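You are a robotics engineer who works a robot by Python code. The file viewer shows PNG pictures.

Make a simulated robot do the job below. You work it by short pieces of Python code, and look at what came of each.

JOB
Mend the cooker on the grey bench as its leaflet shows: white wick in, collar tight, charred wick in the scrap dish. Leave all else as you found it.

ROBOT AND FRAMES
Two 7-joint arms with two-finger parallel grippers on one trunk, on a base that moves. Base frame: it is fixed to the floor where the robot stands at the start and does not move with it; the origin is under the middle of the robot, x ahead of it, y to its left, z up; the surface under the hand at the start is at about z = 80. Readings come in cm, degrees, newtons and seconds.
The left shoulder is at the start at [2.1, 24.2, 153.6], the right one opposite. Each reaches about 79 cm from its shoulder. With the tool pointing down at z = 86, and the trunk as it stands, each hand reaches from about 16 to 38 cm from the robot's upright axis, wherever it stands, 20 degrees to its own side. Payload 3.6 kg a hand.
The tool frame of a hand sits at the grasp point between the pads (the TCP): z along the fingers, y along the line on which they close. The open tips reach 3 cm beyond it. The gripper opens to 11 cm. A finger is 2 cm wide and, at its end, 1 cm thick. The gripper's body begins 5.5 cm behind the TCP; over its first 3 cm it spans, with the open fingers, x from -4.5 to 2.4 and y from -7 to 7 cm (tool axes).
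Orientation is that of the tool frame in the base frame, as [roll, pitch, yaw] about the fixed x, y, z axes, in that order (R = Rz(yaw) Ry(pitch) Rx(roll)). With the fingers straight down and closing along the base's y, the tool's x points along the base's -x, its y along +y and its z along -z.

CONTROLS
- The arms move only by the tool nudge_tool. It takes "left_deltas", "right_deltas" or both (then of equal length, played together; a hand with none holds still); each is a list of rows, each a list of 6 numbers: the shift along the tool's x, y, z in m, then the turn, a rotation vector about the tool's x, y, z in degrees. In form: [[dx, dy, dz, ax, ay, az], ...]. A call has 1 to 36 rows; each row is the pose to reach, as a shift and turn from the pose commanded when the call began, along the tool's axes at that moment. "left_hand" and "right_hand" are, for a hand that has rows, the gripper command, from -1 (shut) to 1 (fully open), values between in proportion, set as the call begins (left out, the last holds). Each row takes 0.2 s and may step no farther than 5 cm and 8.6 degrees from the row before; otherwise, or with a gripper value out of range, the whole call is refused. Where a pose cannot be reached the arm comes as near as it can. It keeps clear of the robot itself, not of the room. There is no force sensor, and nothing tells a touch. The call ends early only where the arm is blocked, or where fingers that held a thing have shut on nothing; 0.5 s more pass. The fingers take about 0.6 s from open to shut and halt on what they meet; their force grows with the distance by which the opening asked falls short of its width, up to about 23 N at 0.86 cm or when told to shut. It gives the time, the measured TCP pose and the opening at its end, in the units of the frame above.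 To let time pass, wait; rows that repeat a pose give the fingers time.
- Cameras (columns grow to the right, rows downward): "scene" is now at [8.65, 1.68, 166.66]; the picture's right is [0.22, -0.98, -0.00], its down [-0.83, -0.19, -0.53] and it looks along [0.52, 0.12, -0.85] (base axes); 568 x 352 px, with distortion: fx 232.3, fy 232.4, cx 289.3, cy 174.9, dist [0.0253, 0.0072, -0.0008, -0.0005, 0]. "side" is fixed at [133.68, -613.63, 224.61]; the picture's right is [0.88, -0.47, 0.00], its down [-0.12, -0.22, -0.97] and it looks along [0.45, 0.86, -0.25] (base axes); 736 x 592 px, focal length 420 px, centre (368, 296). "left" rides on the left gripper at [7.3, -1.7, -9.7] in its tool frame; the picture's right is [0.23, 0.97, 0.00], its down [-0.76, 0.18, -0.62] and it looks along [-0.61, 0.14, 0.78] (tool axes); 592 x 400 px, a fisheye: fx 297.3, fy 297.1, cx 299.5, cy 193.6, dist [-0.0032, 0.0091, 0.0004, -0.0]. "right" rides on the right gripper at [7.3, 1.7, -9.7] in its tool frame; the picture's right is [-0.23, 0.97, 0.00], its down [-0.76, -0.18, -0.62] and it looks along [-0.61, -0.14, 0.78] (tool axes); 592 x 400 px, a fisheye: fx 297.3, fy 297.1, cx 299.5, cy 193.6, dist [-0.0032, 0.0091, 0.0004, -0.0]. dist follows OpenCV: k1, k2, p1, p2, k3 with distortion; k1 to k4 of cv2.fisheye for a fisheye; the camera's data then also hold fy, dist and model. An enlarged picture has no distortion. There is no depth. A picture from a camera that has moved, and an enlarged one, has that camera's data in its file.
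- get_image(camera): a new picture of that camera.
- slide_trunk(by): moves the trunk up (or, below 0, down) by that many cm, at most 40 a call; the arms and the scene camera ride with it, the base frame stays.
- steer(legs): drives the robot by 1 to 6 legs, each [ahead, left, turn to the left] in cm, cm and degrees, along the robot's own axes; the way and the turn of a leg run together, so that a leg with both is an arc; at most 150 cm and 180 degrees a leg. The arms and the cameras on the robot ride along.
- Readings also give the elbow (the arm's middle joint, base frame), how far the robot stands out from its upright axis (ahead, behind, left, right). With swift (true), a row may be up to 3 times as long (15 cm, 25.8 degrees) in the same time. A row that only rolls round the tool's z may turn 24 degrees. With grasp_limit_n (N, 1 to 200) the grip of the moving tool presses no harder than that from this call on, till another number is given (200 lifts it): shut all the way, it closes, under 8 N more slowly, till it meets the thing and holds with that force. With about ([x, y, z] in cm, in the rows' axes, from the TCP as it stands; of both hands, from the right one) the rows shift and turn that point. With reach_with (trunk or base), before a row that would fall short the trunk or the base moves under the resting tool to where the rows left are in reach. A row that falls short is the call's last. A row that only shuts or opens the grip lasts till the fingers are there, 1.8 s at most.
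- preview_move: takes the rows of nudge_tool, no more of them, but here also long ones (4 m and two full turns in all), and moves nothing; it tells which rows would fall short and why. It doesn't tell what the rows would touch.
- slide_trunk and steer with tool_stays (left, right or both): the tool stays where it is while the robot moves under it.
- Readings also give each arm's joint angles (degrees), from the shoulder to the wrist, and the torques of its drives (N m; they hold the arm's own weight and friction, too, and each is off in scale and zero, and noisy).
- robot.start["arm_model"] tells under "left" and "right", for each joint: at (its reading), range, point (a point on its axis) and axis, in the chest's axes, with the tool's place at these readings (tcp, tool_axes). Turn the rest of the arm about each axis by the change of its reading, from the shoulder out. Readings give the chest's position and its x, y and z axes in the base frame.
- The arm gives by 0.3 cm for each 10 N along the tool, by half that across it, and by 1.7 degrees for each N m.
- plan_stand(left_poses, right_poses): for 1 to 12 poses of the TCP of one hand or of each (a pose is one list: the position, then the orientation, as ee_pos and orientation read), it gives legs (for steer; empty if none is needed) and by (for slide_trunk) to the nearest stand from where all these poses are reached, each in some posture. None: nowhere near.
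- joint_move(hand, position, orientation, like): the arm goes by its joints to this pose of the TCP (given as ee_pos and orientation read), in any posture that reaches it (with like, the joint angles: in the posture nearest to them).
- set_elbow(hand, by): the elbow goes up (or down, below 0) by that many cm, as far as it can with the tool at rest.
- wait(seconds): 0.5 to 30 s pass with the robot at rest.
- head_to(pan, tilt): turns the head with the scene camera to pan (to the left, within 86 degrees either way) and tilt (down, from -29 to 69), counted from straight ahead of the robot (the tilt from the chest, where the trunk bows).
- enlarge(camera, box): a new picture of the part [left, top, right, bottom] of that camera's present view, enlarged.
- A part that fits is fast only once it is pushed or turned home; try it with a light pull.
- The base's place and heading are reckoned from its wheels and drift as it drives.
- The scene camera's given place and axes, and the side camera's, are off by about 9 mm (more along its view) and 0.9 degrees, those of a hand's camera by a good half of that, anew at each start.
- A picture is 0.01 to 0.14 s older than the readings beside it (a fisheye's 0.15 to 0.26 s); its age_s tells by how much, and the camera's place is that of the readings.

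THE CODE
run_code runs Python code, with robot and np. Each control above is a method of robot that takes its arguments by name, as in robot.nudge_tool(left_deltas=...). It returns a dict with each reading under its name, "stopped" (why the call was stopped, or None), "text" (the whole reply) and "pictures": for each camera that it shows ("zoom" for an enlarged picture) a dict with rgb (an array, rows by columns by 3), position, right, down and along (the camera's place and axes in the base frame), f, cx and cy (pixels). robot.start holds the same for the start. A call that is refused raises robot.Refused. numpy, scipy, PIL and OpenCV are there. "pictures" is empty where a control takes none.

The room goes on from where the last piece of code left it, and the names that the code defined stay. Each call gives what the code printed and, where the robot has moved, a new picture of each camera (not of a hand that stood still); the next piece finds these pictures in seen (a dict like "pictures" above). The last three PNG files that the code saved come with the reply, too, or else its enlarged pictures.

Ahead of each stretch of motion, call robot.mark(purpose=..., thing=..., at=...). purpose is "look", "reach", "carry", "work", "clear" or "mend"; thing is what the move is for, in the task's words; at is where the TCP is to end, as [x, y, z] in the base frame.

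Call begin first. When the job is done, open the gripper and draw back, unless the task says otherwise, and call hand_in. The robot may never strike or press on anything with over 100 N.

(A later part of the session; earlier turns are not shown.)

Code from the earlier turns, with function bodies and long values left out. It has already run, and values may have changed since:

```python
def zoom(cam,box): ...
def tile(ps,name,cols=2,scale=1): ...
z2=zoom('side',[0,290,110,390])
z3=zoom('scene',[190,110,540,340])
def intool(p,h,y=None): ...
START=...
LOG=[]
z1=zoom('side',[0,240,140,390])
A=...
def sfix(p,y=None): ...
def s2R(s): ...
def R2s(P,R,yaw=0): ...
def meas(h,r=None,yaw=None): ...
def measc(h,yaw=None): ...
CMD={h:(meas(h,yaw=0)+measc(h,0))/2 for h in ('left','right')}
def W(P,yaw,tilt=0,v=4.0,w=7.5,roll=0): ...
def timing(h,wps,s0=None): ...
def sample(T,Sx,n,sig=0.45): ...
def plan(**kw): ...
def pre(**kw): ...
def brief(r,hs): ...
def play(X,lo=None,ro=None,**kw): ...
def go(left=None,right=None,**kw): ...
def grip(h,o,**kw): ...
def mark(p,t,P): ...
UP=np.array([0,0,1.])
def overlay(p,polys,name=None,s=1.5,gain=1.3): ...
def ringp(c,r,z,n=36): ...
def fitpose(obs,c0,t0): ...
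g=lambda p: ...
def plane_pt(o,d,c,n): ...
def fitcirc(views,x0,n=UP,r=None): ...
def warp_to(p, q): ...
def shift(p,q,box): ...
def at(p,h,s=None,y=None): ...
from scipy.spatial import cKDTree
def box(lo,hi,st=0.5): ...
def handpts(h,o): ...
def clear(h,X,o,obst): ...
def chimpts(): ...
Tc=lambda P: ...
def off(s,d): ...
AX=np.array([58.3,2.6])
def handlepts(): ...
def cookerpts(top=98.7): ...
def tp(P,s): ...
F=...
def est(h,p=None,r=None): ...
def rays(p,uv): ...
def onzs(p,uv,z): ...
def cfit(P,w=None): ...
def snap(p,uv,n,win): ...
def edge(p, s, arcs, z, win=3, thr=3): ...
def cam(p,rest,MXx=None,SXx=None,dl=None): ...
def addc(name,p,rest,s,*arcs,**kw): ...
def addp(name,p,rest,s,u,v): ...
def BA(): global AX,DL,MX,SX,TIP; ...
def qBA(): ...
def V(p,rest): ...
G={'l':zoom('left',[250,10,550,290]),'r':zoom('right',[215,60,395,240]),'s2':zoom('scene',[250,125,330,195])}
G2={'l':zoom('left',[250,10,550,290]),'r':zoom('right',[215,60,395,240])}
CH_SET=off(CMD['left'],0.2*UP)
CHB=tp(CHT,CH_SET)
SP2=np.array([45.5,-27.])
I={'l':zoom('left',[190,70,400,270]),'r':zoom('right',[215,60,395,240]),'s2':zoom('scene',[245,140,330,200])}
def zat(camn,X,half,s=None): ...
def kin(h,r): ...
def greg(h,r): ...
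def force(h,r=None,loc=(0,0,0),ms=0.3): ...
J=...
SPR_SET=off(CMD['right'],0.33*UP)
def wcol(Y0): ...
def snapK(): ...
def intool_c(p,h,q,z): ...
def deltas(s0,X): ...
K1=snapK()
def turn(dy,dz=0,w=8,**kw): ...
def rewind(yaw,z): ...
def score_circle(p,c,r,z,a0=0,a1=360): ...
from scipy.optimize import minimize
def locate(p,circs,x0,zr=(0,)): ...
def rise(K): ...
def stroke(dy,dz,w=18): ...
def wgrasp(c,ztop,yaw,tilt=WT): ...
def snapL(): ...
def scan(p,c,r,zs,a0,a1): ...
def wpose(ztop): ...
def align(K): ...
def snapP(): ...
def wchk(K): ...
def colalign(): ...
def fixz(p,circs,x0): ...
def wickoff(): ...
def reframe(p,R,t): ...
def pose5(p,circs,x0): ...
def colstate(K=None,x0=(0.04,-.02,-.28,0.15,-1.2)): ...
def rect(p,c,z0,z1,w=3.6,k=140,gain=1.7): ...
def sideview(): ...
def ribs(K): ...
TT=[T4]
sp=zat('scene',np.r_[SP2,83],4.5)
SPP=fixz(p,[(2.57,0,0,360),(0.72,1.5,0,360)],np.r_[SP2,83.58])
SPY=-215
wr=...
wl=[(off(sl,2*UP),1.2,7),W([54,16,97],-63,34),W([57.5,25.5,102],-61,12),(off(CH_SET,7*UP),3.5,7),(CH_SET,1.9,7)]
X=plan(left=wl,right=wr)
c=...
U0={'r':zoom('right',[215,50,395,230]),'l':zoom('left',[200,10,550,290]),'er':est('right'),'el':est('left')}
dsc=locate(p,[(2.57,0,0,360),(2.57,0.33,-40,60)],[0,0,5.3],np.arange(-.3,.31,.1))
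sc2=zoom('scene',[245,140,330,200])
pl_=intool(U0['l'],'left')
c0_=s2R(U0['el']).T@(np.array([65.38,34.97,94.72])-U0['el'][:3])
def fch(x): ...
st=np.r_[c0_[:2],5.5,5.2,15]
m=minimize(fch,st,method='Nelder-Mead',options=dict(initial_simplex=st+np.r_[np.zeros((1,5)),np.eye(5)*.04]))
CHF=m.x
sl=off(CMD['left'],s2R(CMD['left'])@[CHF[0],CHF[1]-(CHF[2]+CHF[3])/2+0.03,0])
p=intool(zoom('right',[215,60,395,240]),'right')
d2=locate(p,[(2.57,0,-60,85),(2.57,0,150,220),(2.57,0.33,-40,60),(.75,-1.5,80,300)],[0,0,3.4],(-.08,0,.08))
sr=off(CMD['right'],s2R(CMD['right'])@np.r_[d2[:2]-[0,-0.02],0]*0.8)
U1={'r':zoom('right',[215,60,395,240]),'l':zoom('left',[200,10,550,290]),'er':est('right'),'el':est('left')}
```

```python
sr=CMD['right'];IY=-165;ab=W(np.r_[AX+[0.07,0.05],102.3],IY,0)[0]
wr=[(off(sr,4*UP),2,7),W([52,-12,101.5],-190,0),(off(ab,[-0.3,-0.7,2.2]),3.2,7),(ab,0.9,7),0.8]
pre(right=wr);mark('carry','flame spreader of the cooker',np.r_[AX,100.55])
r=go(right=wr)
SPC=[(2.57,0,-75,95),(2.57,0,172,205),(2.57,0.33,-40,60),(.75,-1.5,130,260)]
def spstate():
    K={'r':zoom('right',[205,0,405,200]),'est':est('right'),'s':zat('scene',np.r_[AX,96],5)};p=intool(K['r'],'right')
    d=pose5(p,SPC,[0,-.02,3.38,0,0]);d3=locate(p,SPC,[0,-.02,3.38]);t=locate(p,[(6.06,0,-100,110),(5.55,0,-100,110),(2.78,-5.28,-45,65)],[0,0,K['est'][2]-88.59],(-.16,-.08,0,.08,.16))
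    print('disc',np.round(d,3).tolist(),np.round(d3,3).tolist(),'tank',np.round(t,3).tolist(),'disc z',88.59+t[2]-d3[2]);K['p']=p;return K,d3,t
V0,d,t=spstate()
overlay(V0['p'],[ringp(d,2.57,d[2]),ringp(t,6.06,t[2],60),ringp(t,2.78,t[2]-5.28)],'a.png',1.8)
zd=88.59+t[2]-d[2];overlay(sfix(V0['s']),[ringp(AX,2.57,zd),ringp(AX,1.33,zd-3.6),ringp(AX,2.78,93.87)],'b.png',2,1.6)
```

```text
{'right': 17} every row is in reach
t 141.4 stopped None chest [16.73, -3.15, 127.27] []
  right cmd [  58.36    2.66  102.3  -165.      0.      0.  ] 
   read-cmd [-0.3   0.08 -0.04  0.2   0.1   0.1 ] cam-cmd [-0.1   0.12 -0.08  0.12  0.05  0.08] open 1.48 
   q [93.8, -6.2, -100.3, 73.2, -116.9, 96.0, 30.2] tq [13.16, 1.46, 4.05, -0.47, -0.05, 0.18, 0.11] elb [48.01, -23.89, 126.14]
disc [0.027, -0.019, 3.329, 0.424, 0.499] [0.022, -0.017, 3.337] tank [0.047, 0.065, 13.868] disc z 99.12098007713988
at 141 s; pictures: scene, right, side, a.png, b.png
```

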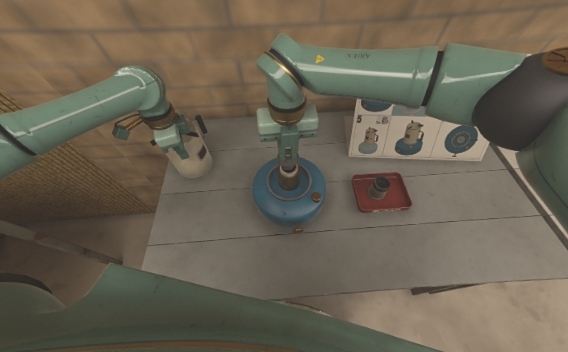

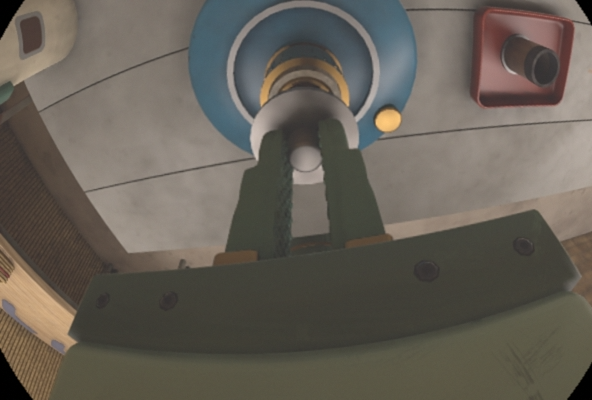

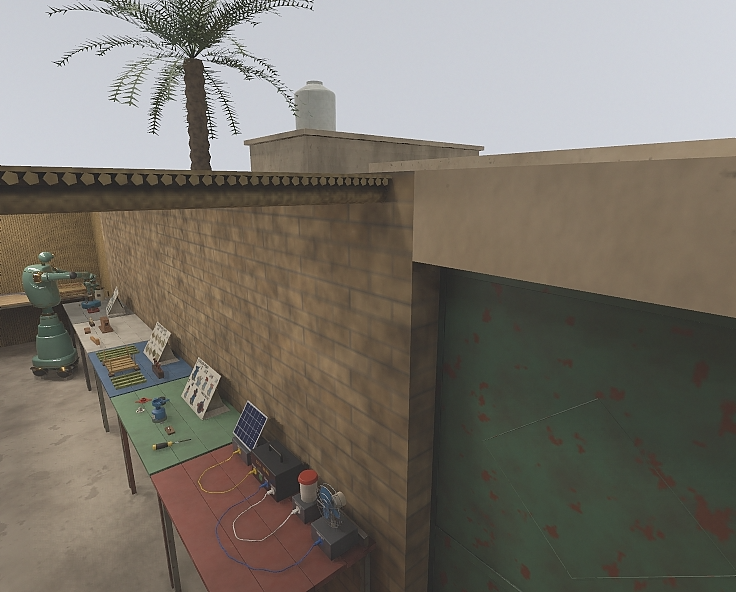

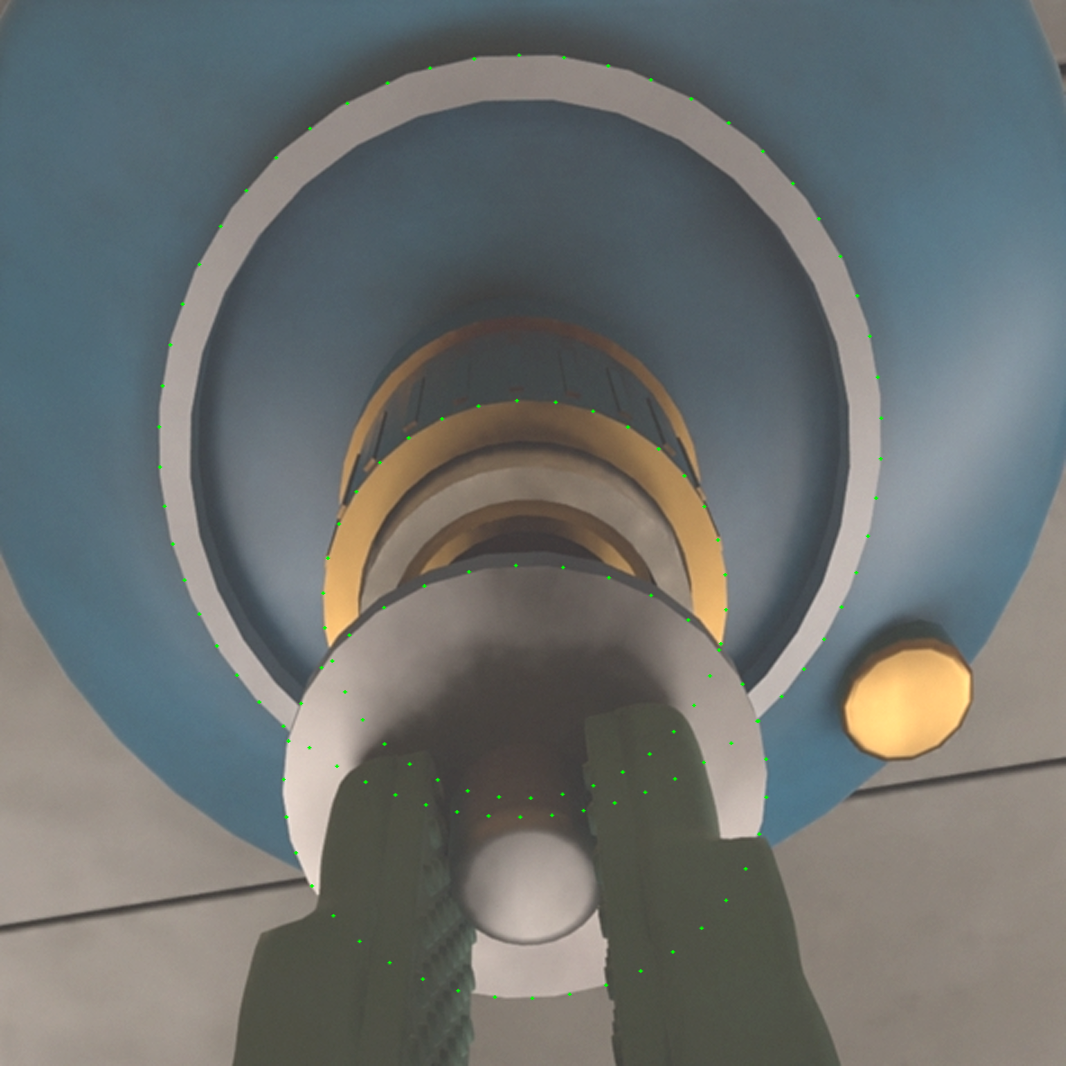

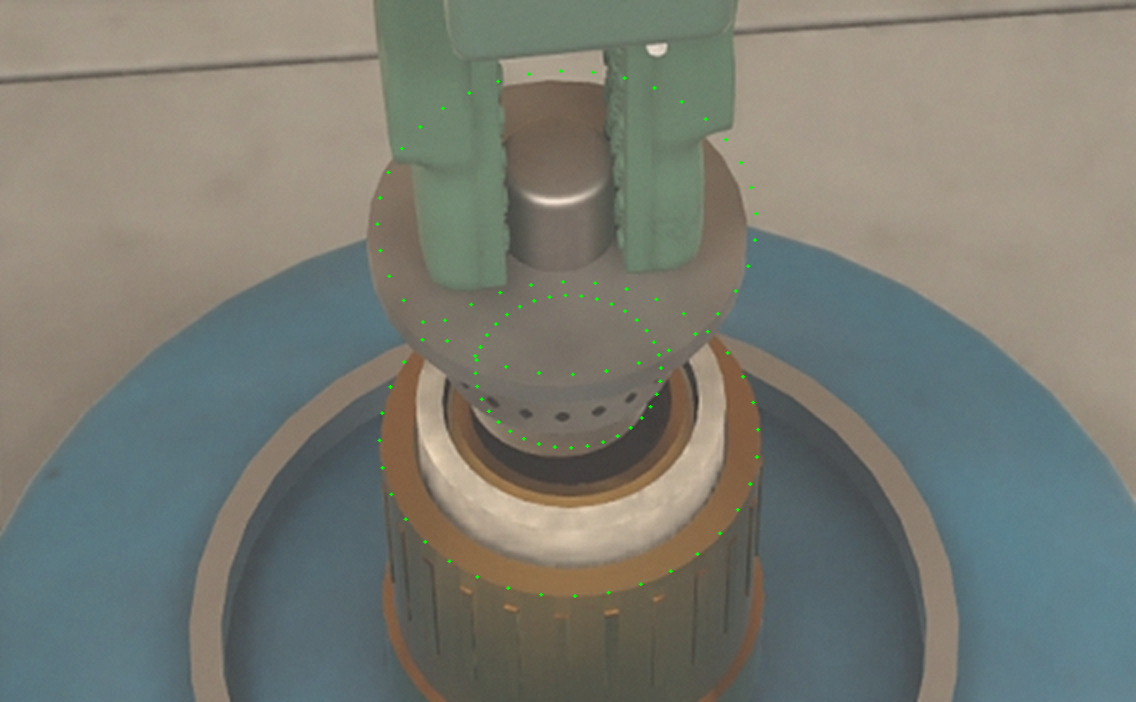

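```python
K,d3,t=spstate()
print(force('right').round(2), est('right').round(2))
tile([K['r'],K['s']],'a.png')
```

```text
disc [0.027, -0.019, 3.329, 0.42, 0.51] [0.022, -0.016, 3.336] tank [0.047, 0.065, 13.868] disc z 99.12151505343954
[-0.31 -0.4  -0.03  0.14 -0.18 -0.03] [  58.21    2.78  102.24 -164.84    0.08    0.09]
at 141 s; pictures: a.png
```

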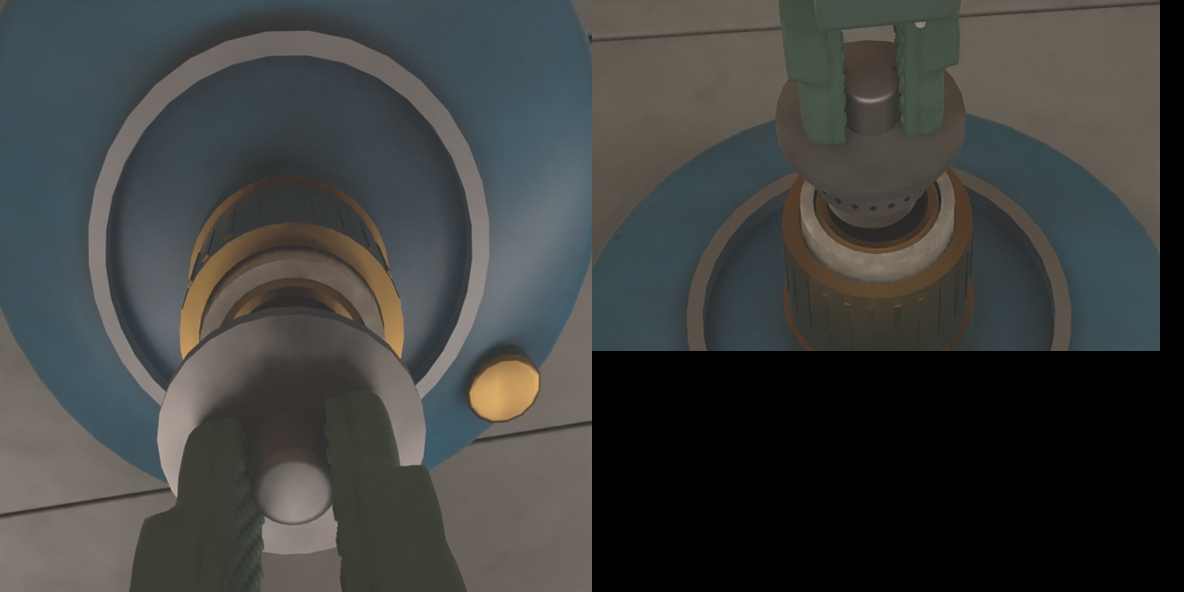

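```python
mark('carry','flame spreader',[58.41,2.56,100.6])
r=go(right=[W([58.41,2.56,101.95],-165,0,v=0.2),W([58.41,2.56,100.7],-165,0,v=0.3)])
print(force('right').round(2), est('right').round(2))
K,d3,t=spstate()
tile([K['r'],K['s']],'a.png')
```

```text
t 143.3 stopped None chest [16.72, -3.14, 127.27] []
  right cmd [  58.41    2.56  100.7  -165.      0.      0.  ] 
   read-cmd [-0.2  -0.05  0.01  0.1   0.1   0.1 ] cam-cmd [-0.15  0.09 -0.06  0.02  0.13  0.05] open 1.48 
   q [92.1, -6.2, -101.1, 72.6, -117.6, 94.5, 30.6] tq [13.47, 1.46, 3.99, -0.47, -0.01, 0.25, 0.07] elb [48.04, -24.18, 125.24]
[-0.15 -0.95  0.51  0.16 -0.09  0.01] [  58.28    2.59  100.67 -164.94    0.12    0.08]
disc [0.023, -0.019, 3.332, 0.378, 0.447] [0.016, -0.017, 3.344] tank [-0.077, -0.05, 12.141] disc z 97.38726719256407
at 143 s; pictures: scene, right, side, a.png
```

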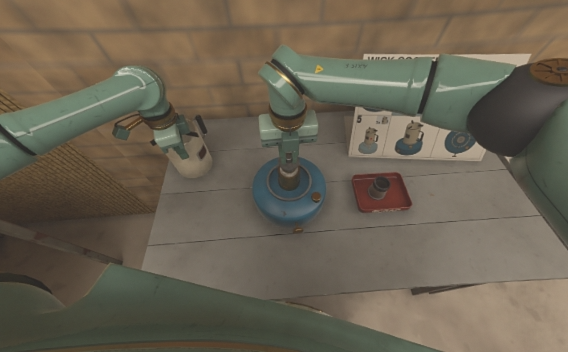

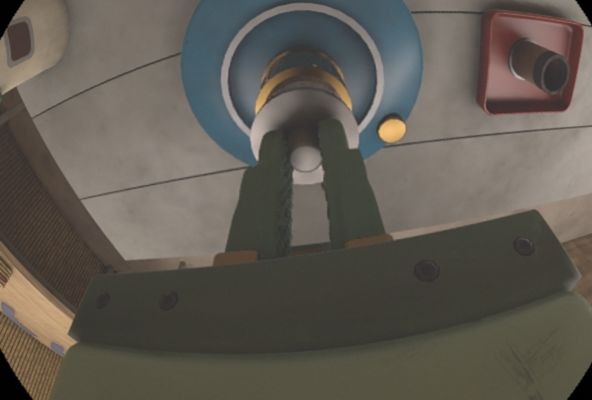

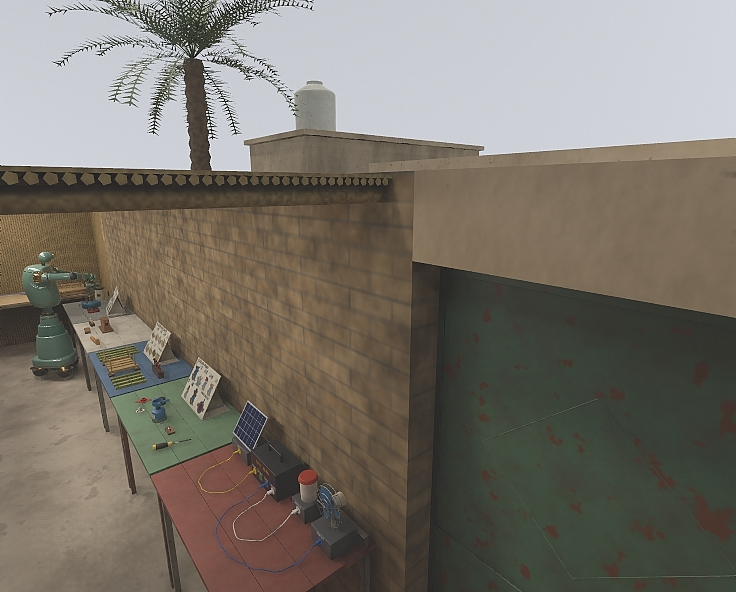

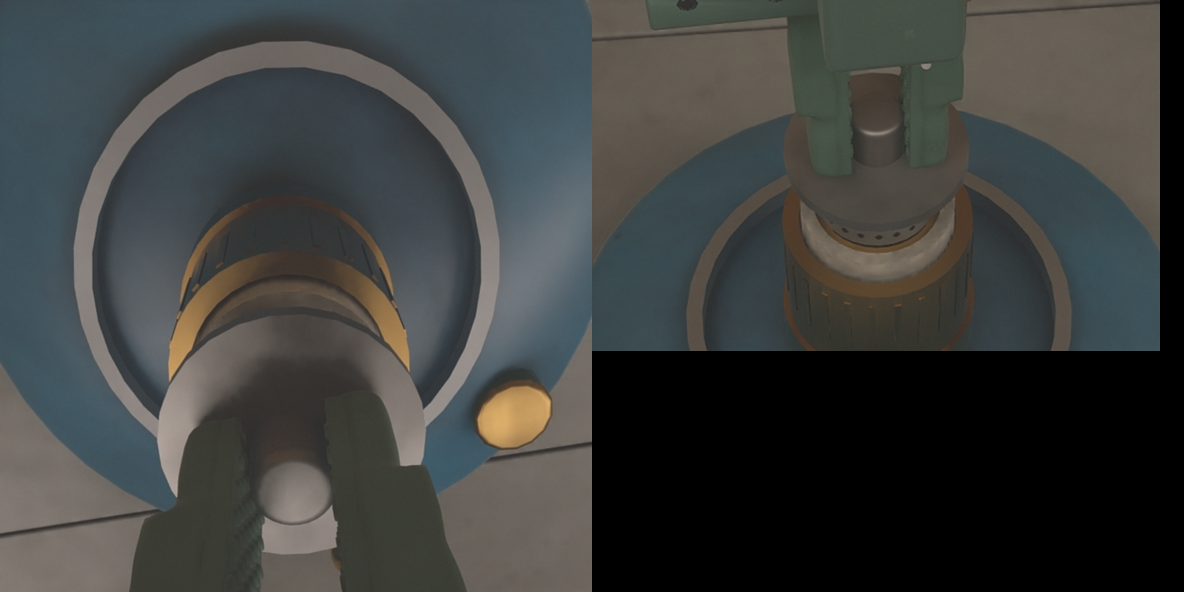

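```python
mark('work','flame spreader',[58.42,2.58,100.1])
r=go(right=[W([58.42,2.58,100.1],-165,0,v=0.2)])
print(force('right').round(2), est('right').round(2))
K,d3,t=spstate()
tile([K['r'],K['s']],'a.png')
```

```text
t 144.4 stopped None chest [16.68, -3.15, 127.28] []
  right cmd [  58.42    2.58  100.1  -165.      0.      0.  ] 
   read-cmd [-0.19 -0.04  0.54  0.1   0.1   0.1 ] cam-cmd [-0.13 -0.02  0.43 -0.02  0.06  0.12] open 1.48 
   q [91.9, -6.4, -101.2, 72.3, -117.7, 94.3, 30.6] tq [9.38, 0.15, 1.99, -0.38, 0.18, 0.06, 0.07] elb [47.65, -23.98, 125.35]
[ 0.66  2.49 -8.99 -0.07  0.15  0.  ] [  58.31    2.57  100.59 -164.96    0.08    0.11]
disc [0.023, -0.009, 3.323, -0.184, 0.332] [0.018, -0.012, 3.335] tank [-0.049, -0.005, 11.961] disc z 97.21666769252968
at 144 s; pictures: scene, side, a.png
```

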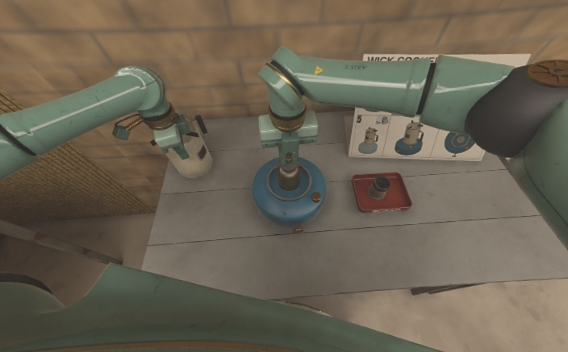

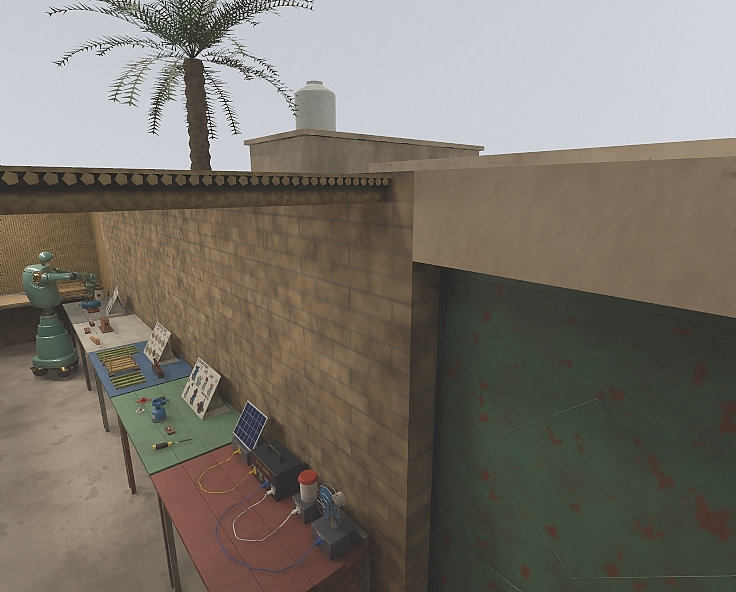

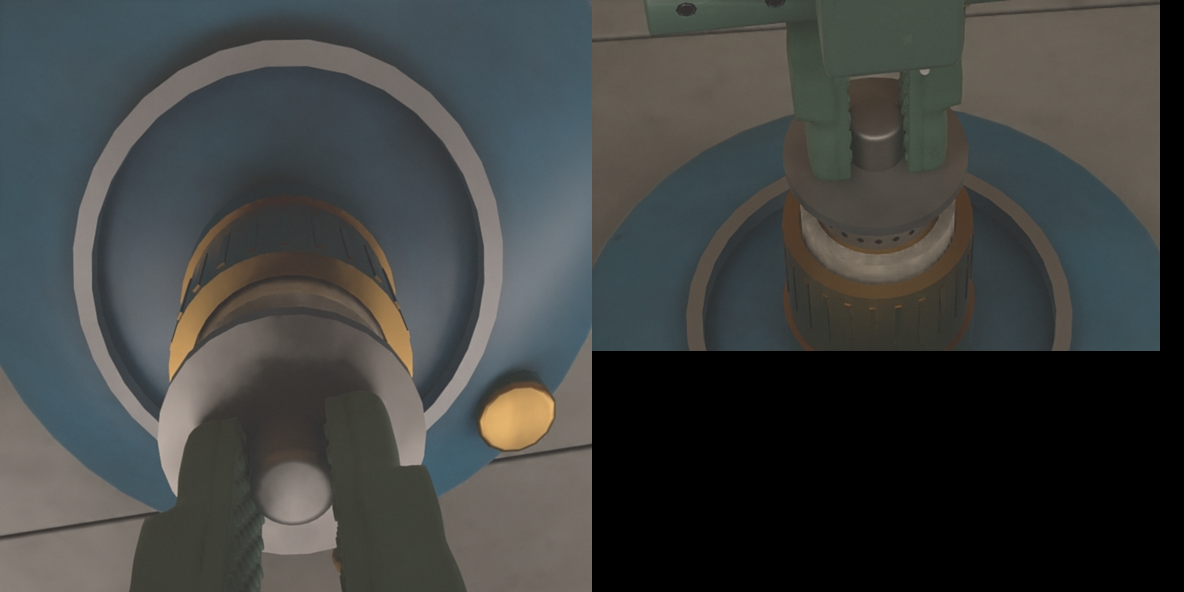

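```python
K0=K
mark('work','flame spreader',[58.42,2.57,100.85])
r=go(right=[W([58.42,2.57,99.8],-165,0,v=0.3),1,W([58.42,2.57,100.85],-165,0,v=0.3)])
print(force('right').round(2), est('right').round(2))
K,d3,t=spstate()
tile([K0['s'],K['s']],'a.png')
```

```text
t 146.4 stopped None chest [16.73, -3.14, 127.27] []
  right cmd [  58.42    2.57  100.85 -165.      0.      0.  ] 
   read-cmd [-0.2   0.02 -0.01  0.2   0.1   0.1 ] cam-cmd [-0.18 -0.09 -0.13  0.09  0.13  0.08] open 1.48 
   q [92.2, -6.2, -101.2, 72.7, -117.5, 94.5, 30.7] tq [13.51, 1.48, 4.09, -0.57, 0.04, 0.31, 0.06] elb [47.71, -23.63, 124.99]
[ 0.04 -0.98  0.89  0.13  0.01  0.02] [  58.28    2.55  100.78 -164.86    0.12    0.09]
disc [0.013, -0.015, 3.273, -0.058, 0.186] [0.014, -0.014, 3.275] tank [-0.063, -0.016, 12.157] disc z 97.47251571094617
at 146 s; pictures: scene, side, a.png
```

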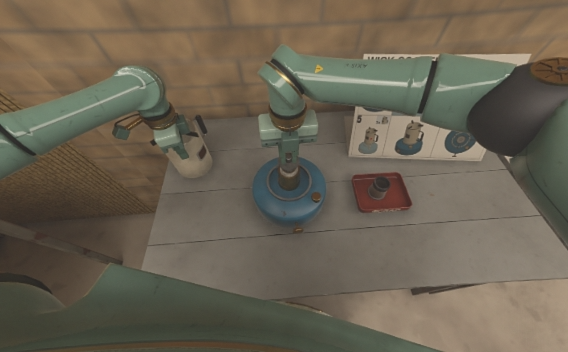

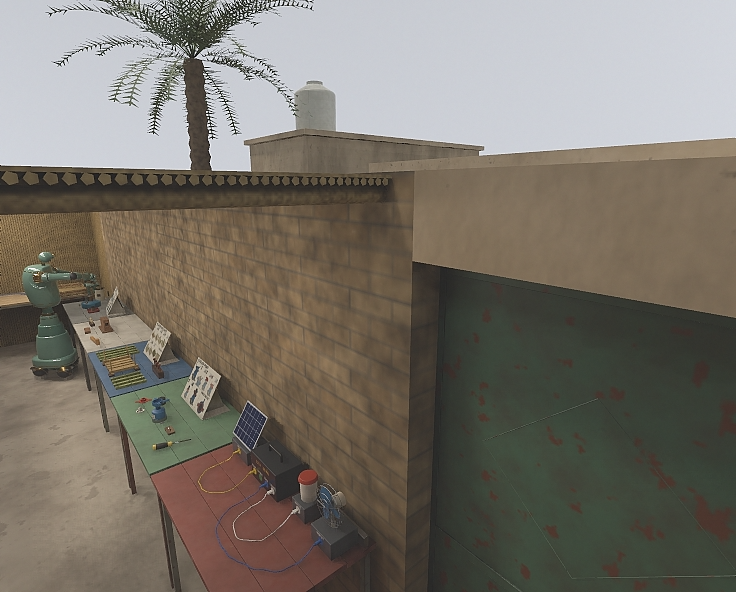

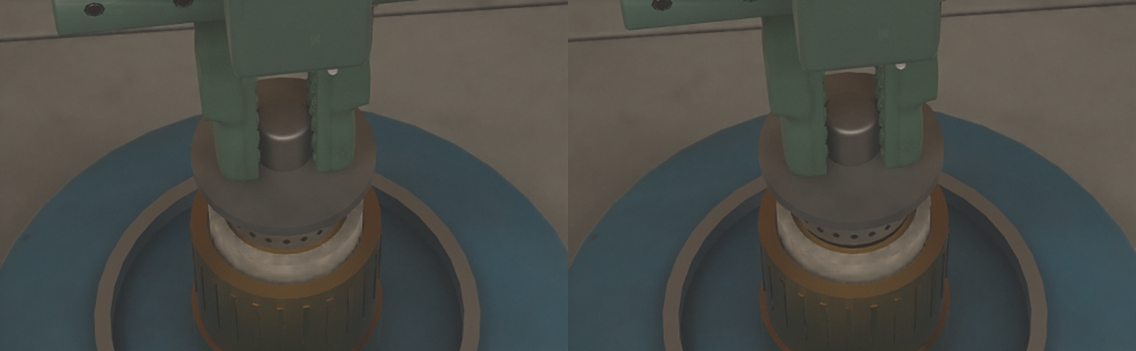

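```python
def ispic(v): return isinstance(v,dict) and 'rgb' in v
for k,v in list(globals().items()):
    if ispic(v): print(k,'pic',v['rgb'].shape, np.round(v.get('position',[0]),1), round(v.get('f',0)))
    elif isinstance(v,dict) and any(ispic(x) for x in v.values()): print(k,{kk:(round(x.get('f',0))) for kk,x in v.items() if ispic(x)})
import os,glob
print(os.getcwd(),sorted(glob.glob('*.png'),key=os.path.getmtime))
```

```text
seen {'scene': 232, 'right': 297, 'left': 297, 'side': 420}
k {'l': 753, 'r': 621, 's2': 908, 'r2': 717, 's': 1684}
p pic (592, 592, 3) [ 6.7  1.2 -8.9] 880
zs pic (592, 736, 3) [ 133.7 -613.6  224.6] 3863
zr pic (592, 592, 3) [ 31.5 -12.2 115.2] 667
zl pic (592, 592, 3) [ 28.3  19.  119.8] 719
zc pic (351, 568, 3) [  8.6   1.7 166.7] 1021
sc pic (352, 568, 3) [  8.6   1.7 166.7] 232
z1 pic (592, 736, 3) [ 133.7 -613.6  224.6] 1657
z2 pic (592, 736, 3) [ 133.7 -613.6  224.6] 2486
z3 pic (351, 568, 3) [  8.6   1.7 166.7] 359
fR1 pic (592, 592, 3) [ 31.5 -12.2 115.2] 1620
fR2 pic (592, 592, 3) [ 31.5 -12.2 115.2] 1386
fL1 pic (592, 592, 3) [ 28.3  19.  119.8] 1469
fL2 pic (592, 592, 3) [ 28.3  19.  119.8] 1604
wR pic (592, 592, 3) [ 31.5 -12.2 115.2] 252
wL pic (592, 592, 3) [ 28.3  19.  119.8] 255
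s pic (351, 568, 3) [ 26.1  -2.3 142.2] 1654
a pic (592, 592, 3) [ 62.   -5.  122.5] 668
START {'zc': 1021, 'zr': 667, 'zl': 719, 'zs': 3863, 'z3': 359, 'wick': 3272, 'chim': 1361, 'tank': 1361}
sw pic (351, 568, 3) [ 26.1  -2.3 140.1] 2908
q pic (592, 592, 3) [52.7 12.7 98.4] 668
PRE {'sc': 745, 'scw': 2352, 'l': 944, 'lw': 1730}
A {'s': 1317, 's2': 1319, 'l': 962, 'l2': 738, 'r': 248, 'lw': 1437, 'sw': 2917, 'sd': 1361, 'rd': 879, 'sfl': 911, 'sfr': 1636}
C {'s': 1317, 's2': 1319, 'l': 962, 'l2': 738, 'r': 248, 'lw': 1437, 'sw': 2917, 'sd': 1361, 'rd': 879, 'sfl': 911, 'sfr': 1636}
B {'r': 688, 's': 1089}
CHG {'r': 668, 's': 817}
CHU {'r': 668, 's': 634, 's2': 960, 'l': 707, 'side': 6215}
r2 pic (592, 592, 3) [ 62.4  -4.6 123.4] 668
l3 pic (592, 592, 3) [ 47.4  22.9 117.6] 2208
s3 pic (351, 568, 3) [ 26.2  -2.3 140.1] 2336
S3 pic (351, 568, 3) [ 26.   -2.6 142.5] 2336
L3 pic (592, 592, 3) [ 47.8  22.6 117.6] 2208
S2 pic (351, 568, 3) [ 26.   -2.6 142.5] 960
L2 pic (592, 592, 3) [ 47.8  22.6 117.6] 707
D {'l': 449, 's': 658, 'r': 668}
E {'l': 380, 's': 658, 'lfull': 297}
F {'l': 380, 's': 744, 'r': 844, 's2': 1167}
Lf pic (592, 592, 3) [ 55.7  37.6 105.6] 380
G {'l': 380, 'r': 880, 's2': 1167}
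G2 {'l': 380, 'r': 880}
I {'l': 753, 'r': 880, 's2': 1361, 's': 1628, 'ls': 1456, 'sc': 2478}
J {'l': 753, 'r': 880, 's2': 1361, 'ls': 1437}
K0 {'r': 717, 's': 1994, 'p': 717}
K1 {'l': 753, 'r': 621, 's2': 908}
K2 {'l': 753, 'r': 621, 's2': 908}
K3 {'l': 753, 'r': 621, 's2': 908}
K4 {'l': 753, 'r': 621, 's2': 908}
K5 {'l': 753, 'r': 621, 's2': 908}
K6 {'l': 753, 'r': 621, 's2': 908}
K7 {'l': 753, 'r': 621, 's2': 908}
K8 {'l': 753, 'r': 621, 's2': 908}
M0 {'l': 668, 's2': 1361}
M1 {'l': 668, 's2': 1361}
M2 {'l': 668, 's2': 1361, 'l2': 717, 's': 1654}
Lm pic (592, 592, 3) [ 52.9  12.7 105.2] 717
Sm pic (351, 568, 3) [ 26.1  -2.3 142.3] 1654
sd pic (351, 568, 3) [ 26.2  -2.4 140.2] 1454
N0 {'l': 668, 's2': 1361}
O0 {'l': 626, 's2': 1361}
K {'r': 717, 's': 1986, 'p': 717}
O1 {'l': 668, 's2': 1361}
O2 {'l': 668, 's2': 1361}
P0 {'l': 668, 's2': 1361, 'l2': 717, 's': 1654}
P1 {'l': 668, 's2': 1361, 'l2': 717, 's': 1654}
P2 {'l': 668, 's2': 1361}
P3 {'l': 668, 's2': 1361}
zA pic (592, 592, 3) [52.6 13.  98.4] 1207
zB pic (592, 592, 3) [ 40.6 -36.4 112.5] 1472
P4 {'l': 668, 's2': 1361}
Kp {'l': 753, 'r': 621, 's2': 908}
Q0 {'l': 753, 'r': 621, 's2': 908, 'r2': 717, 's': 1684}
p8 pic (592, 592, 3) [ 6.7  1.2 -8.9] 621
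Q1 {'l': 753, 'r': 621, 's2': 908, 'r2': 717, 's': 1684}
p1 pic (592, 592, 3) [ 6.7  1.2 -8.9] 621
Q1b {'l': 753, 'r': 621, 's2': 908, 'r2': 717, 's': 1684}
Q2 {'l': 753, 'r': 621, 's2': 908, 'r2': 717, 's': 1684}
Q3 {'l': 753, 'r': 621, 's2': 908, 'r2': 717, 's': 1684}
Q4 {'l': 753, 'r': 621, 's2': 908}
Q5 {'l': 753, 'r': 621, 's2': 908}
zq pic (592, 592, 3) [47.7 21.3 90.7] 1416
im pic (560, 1009, 3) [0] 0
im6 pic (560, 1009, 3) [0] 0
Q6 {'l': 753, 'r': 621, 's2': 908}
T1 {'l': 753, 'r': 621, 's2': 908}
T2 {'l': 753, 'r': 621, 's2': 908}
T3 {'l': 753, 'r': 621, 's2': 908}
T4 {'l': 753, 'r': 621, 's2': 908}
sp pic (351, 568, 3) [ 26.   -2.3 140.2] 2638
U0 {'r': 869, 'l': 335}
sc2 pic (351, 568, 3) [ 26.1  -2.3 140.2] 1361
pl_ pic (592, 592, 3) [ 7.  -1.7 -9.5] 335
U1 {'r': 880, 'l': 335}
V0 {'r': 717, 's': 1986, 'p': 717}
/workdir/runs/start0 ['c.png', 'b.png', 'a.png']
at 146 s; pictures: none, as the robot has not moved
```

```python
tile([START['zc'],START['zr'],START['zl'],A['sfl']],'a.png')
tile([I['s'],I['s2'],K0['s'],K['s'],I['ls'],J['ls']],'b.png')
```

```text
at 146 s; pictures: a.png, b.png
```

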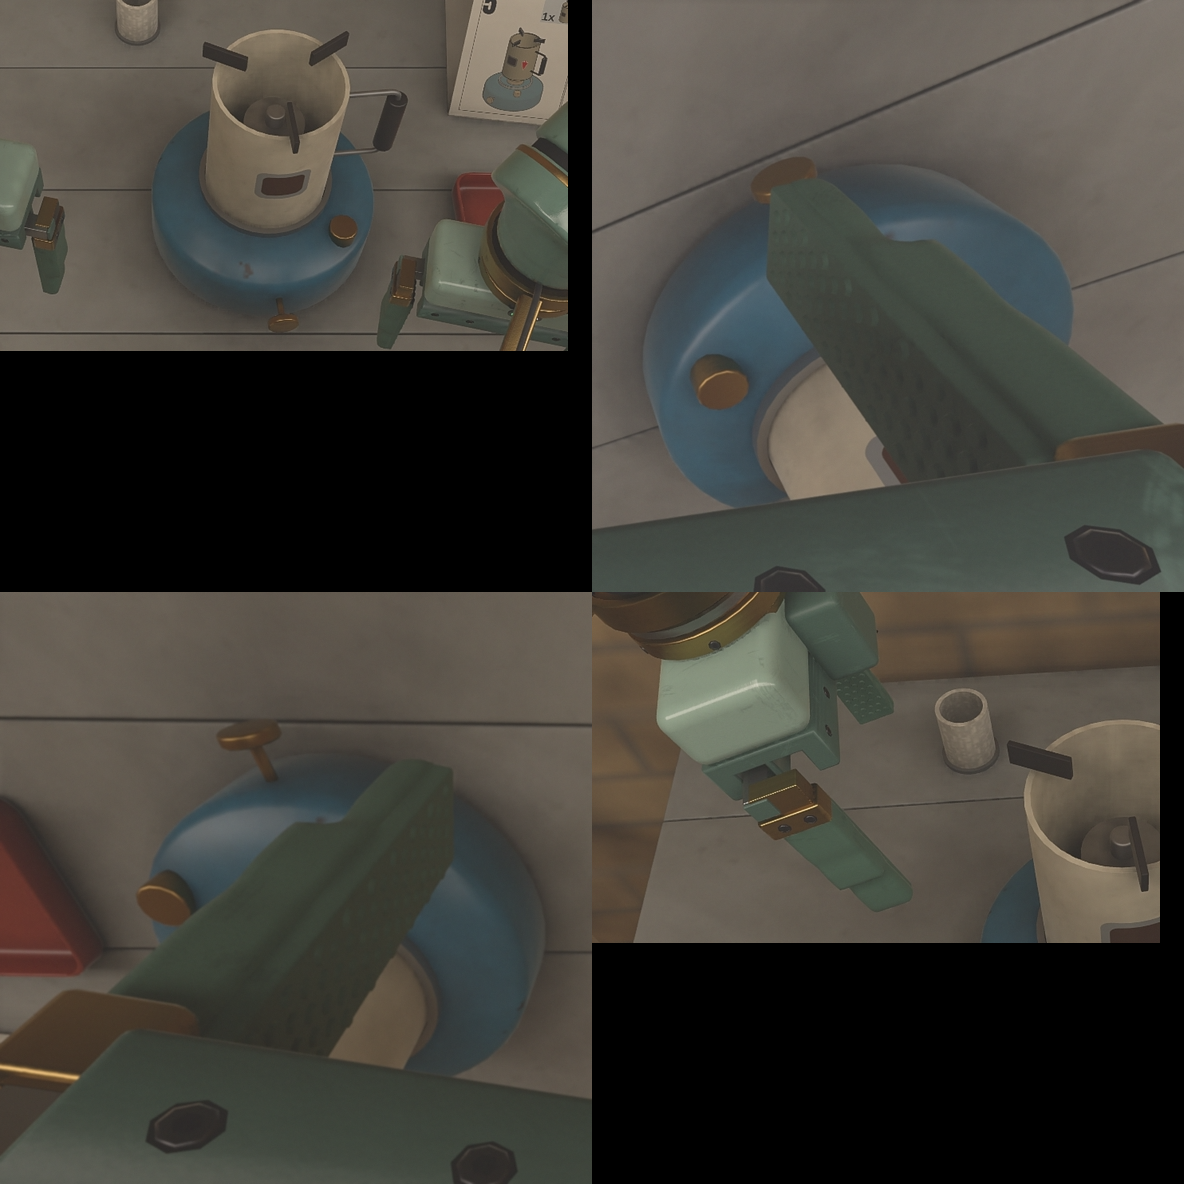

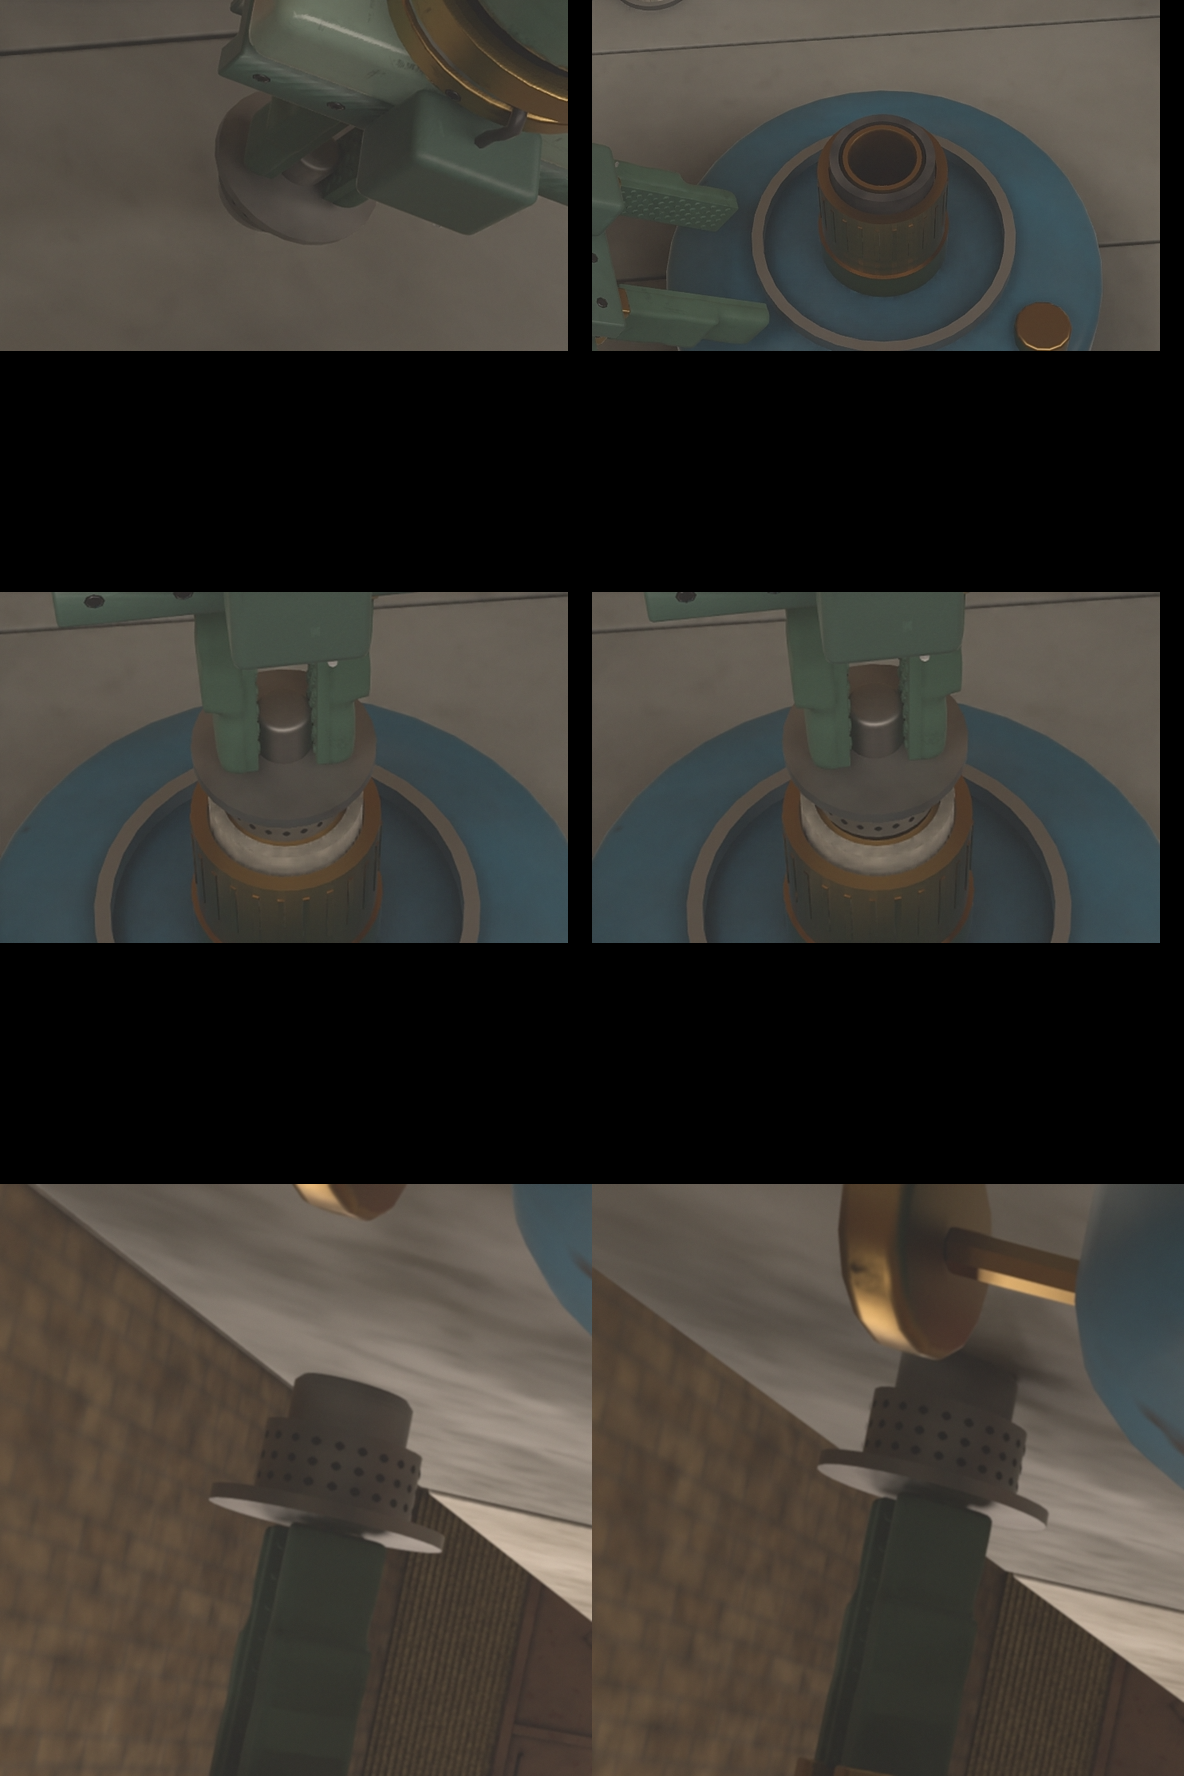

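```python
for i,r_ in enumerate(LOG):
    try:
        print(i,r_.get('time'),'L',np.round(meas('left',r_)[:3],2),force('left',r_)[:3].round(1),'R',np.round(meas('right',r_)[:3],2),force('right',r_)[:3].round(1))
    except Exception as e: print(i,e)
tile([z1,z2,z3,START['z3']],'a.png')
tile([F['s2'],G['s2'],G['r'],G2['r']],'b.png')
```

```text
0 None L [ 35.64  20.64 110.12] [ 0.2 -0.4 -2.2] R [ 38.68 -14.05 105.54] [ 1.1  0.7 -1.2]
1 None L [ 37.06  20.61 110.03] [0.3 0.2 0.2] R [ 38.68 -14.05 105.5 ] [-0.4 -1.   0.9]
2 None L [ 37.03  20.62 110.1 ] [ 0.2 -1.   0.4] R [ 38.69 -14.04 105.56] [ 1.   0.8 -0.8]
3 None L [ 52.57  14.4  110.09] [0.1 0.4 0.6] R [ 51.25 -20.18 105.44] [0.3 0.4 0.7]
4 None L [ 52.52  14.43 110.1 ] [-0.1  0.2 -0.3] R [60.87 -7.41 98.41] [-1.2 -0.9  0.1]
5 None L [ 52.52  14.43 110.09] [ 1.  -0.3  0.3] R [61.29 -7.48 98.02] [ 0.5  0.7 -0.8]
6 None L [ 52.52  14.43 110.1 ] [-0.5 -0.  -0.2] R [61.57 -7.41 98.12] [1.2 0.7 0.5]
7 None L [ 52.53  14.43 110.09] [-0.3 -0.1  0.1] R [ 61.48  -7.42 111.72] [0.8 0.5 0.9]
8 None L [ 54.38   6.48 110.9 ] [0.4 0.1 0.8] R [ 61.53  -7.42 111.74] [0.1 0.1 0.3]
9 None L [ 54.47   6.52 111.22] [-2.   2.3 -3. ] R [ 61.54  -7.51 111.5 ] [ 0.7 -0.2  2.5]
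10 None L [60.69 32.19 96.  ] [ 0.1 -1.5  1.4] R [ 58.16   2.81 104.67] [-0.3 -0.   0.6]
11 None L [60.69 32.2  93.96] [ 0.4 -1.8  1.8] R [ 58.17   2.58 100.56] [-0.7 -0.8 -0.2]
12 None L [60.71 32.17 93.93] [ 1.  -0.7 -2.1] R [ 58.26   2.66 100.58] [-0.2 -0.5  0.3]
13 None L [54.37 10.79 91.  ] [ 0.2 -1.6 -0.1] R [ 45.56 -27.03  90.43] [-0.3  0.2  0.4]
14 None L [54.37 10.8  90.21] [  3.2  -2.3 -16.7] R [ 45.36 -26.98  87.03] [ 0.3 -1.7 -5.1]
15 None L [54.37 10.83 90.19] [  7.   -4.8 -18.6] R [58.15  2.66 93.43] [1.  0.7 0.5]
16 None L [54.37 10.83 90.19] [  4.8  -2.9 -16.8] R [58.27  2.63 93.52] [-1.9  0.1  0.1]
17 None L [54.37 10.84 90.19] [  3.7  -3.  -16.3] R [58.15  2.65 93.5 ] [ 1.1 -1.2 -2. ]
18 None L [54.37 10.84 90.19] [  6.6  -3.2 -18.2] R [58.33  2.49 93.63] [-0.1  0.1  4.3]
19 None L [54.37 10.84 90.18] [  6.9  -4.9 -18.6] R [58.28  2.49 93.62] [-0.7 -0.2 -0.1]
20 None L [54.37 10.84 90.18] [  6.5  -4.3 -18.2] R [58.18  2.62 93.8 ] [2.8 1.2 5.6]
21 None L [54.37 10.84 90.18] [  7.   -4.7 -18.6] R [58.27  2.52 93.99] [ 0.8  0.5 -0.3]
22 None L [54.37 10.84 90.18] [  4.8  -3.5 -17.4] R [58.27  2.53 94.  ] [-0.3  0.7 -1.9]
23 None L [54.37 10.84 90.18] [  3.8  -2.8 -16.1] R [58.14  2.64 94.2 ] [-0.7 -0.1  1.6]
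24 None L [54.37 10.84 90.18] [  4.1  -2.6 -16. ] R [ 58.17   2.57 101.95] [ 1.  -0.   0.5]
25 None L [58.15  3.1  93.46] [-1.   2.2  0.3] R [ 47.95 -36.15 102.68] [ 0.6 -0.   1.2]
26 None L [58.13  3.05 93.41] [-2.6  1.9 -1. ] R [ 47.95 -36.15 102.68] [ 0.1 -0.2  1.2]
27 None L [ 58.23   3.03 100.4 ] [ 0.5  0.5 -0.4] R [ 47.96 -36.15 102.67] [ 0.2 -0.   1.3]
28 None L [ 62.18 -23.01  84.68] [ 0.4  1.5 -7.5] R [ 47.94 -36.18 102.76] [1.2 0.6 0.3]
29 None L [77.69 20.   86.67] [ 0.3 -0.6 -1.8] R [ 47.9  -36.22 102.73] [0.5 0.1 1.1]
30 None L [79.27 19.9  84.44] [-3.2 -1.1  0. ] R [ 47.91 -36.23 102.72] [ 0.6 -0.3  1. ]
31 None L [79.09 19.82 84.5 ] [-2.5 -0.2 -2.1] R [ 47.91 -36.23 102.71] [0.4 0.2 1.5]
32 None L [58.15  3.03 99.98] [-1.2  1.4  0.3] R [ 47.9  -36.23 102.72] [ 0.2 -0.4  1.3]
33 None L [58.    2.84 99.61] [-2.1  1.   0.1] R [ 47.9  -36.23 102.72] [0.2 0.  1.3]
34 None L [58.09  2.95 98.61] [-2.   0.8  0.5] R [ 47.9  -36.23 102.72] [ 0.6 -0.2  1.2]
35 None L [58.13  2.96 93.59] [-1.2  1.3 -3.9] R [ 47.87 -36.22 102.74] [1.2 0.7 0.5]
36 None L [58.12  2.97 93.58] [  2.5  -2.8 -14.8] R [ 47.85 -36.22 102.73] [0.7 0.6 1.2]
37 None L [58.05  3.   93.62] [-4.6  3.5  2.5] R [ 47.9  -36.24 102.72] [-0.7 -1.   2. ]
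38 None L [54.58 10.87 90.15] [  5.2  -6.  -19.9] R [ 58.13   2.44 101.02] [-0.3 -1.1  1.2]
39 None L [54.58 10.87 90.15] [  3.4  -4.7 -18.3] R [58.18  2.83 99.12] [ 0.  -0.4  0.9]
40 None L [54.58 10.87 90.15] [  3.7  -4.8 -18.3] R [58.02  2.64 99.  ] [ 0.1 -0.8  1.3]
41 None L [54.56 10.87 90.15] [  2.9  -5.6 -17.8] R [58.06  2.65 98.7 ] [ 3.2  3.2 -6.3]
42 None L [54.56 10.88 90.14] [  3.   -4.2 -17.2] R [58.27  2.6  98.23] [-0.1 -0.5  0.6]
43 None L [54.56 10.88 90.14] [  5.2  -5.7 -19.1] R [58.3   2.47 95.26] [-0.3 -0.6  0.6]
44 None L [54.56 10.88 90.14] [  4.6  -6.3 -18.4] R [58.25  2.59 95.05] [0.4 0.7 0.2]
45 None L [54.56 10.87 90.14] [  3.3  -5.1 -17.1] R [58.45  2.62 94.33] [1.1 1.  0.3]
46 None L [54.56 10.87 90.15] [  4.2  -6.  -18.4] R [58.34  2.51 94.08] [ 1.2  4.4 -5.8]
47 None L [54.55 10.88 90.14] [  3.2  -5.1 -17.4] R [58.32  2.49 94.05] [ 0.1  1.2 -2.2]
48 None L [54.55 10.88 90.14] [  5.4  -5.4 -18.8] R [58.17  2.56 93.78] [-1.2  0.6  0.4]
49 None L [54.55 10.88 90.14] [  5.1  -5.3 -18.9] R [58.22  2.52 93.59] [-0.3 -0.9  0.7]
50 None L [54.55 10.87 90.14] [  4.   -4.6 -17.5] R [58.24  2.57 93.64] [-0.8  0.3  0.1]
51 None L [54.55 10.88 90.14] [  5.3  -5.1 -19. ] R [58.36  2.72 93.49] [-0.1 -2.6  1.6]
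52 None L [54.55 10.88 90.14] [  3.6  -3.9 -17.7] R [58.13  2.47 93.45] [ 0.1 -0.8  0.8]
53 None L [54.55 10.88 90.14] [  4.3  -4.9 -17.9] R [58.19  2.52 93.59] [-0.8 -0.3 -0. ]
54 None L [54.55 10.88 90.14] [  5.2  -4.6 -18.7] R [58.27  2.48 93.39] [-0.3  0.1  0.2]
55 None L [54.55 10.88 90.14] [  2.8  -4.5 -16. ] R [58.27  2.48 93.36] [-1.   0.   0.6]
56 None L [54.55 10.88 90.14] [  6.   -6.2 -19.2] R [58.16  2.64 93.38] [-1.5 -1.2  0.3]
57 None L [54.55 10.88 90.14] [  6.   -5.6 -19.1] R [58.15  2.47 93.39] [-1.  -0.1  1. ]
58 None L [60.55 32.52 93.83] [ 0.7 -1.4 -1.9] R [ 45.5  -26.91  88.95] [-0.9 -1.1  0.9]
59 None L [60.92 32.15 93.95] [ 1.4 -1.1 -2.1] R [ 45.24 -26.99  86.94] [-0.   0.3 -0.1]
60 None L [60.89 32.15 93.92] [ 2.5 -2.1 -0.8] R [ 45.38 -27.02  86.85] [ 0.2 -0.2  0.2]
61 None L [60.92 32.15 93.91] [ 1.6 -1.6 -0.4] R [ 58.06   2.74 102.26] [-0.3 -0.4 -0. ]
62 None L [60.91 32.15 93.91] [ 2.1 -1.2 -1. ] R [ 58.21   2.51 100.71] [-0.1 -1.   0.5]
63 None L [60.89 32.15 93.9 ] [ 1.1 -1.9 -0.1] R [ 58.23   2.54 100.64] [ 0.7  2.5 -9. ]
64 None L [60.91 32.16 93.92] [ 2.  -1.3 -0.9] R [ 58.22   2.59 100.84] [ 0.  -1.   0.9]
at 146 s; pictures: a.png, b.png
```

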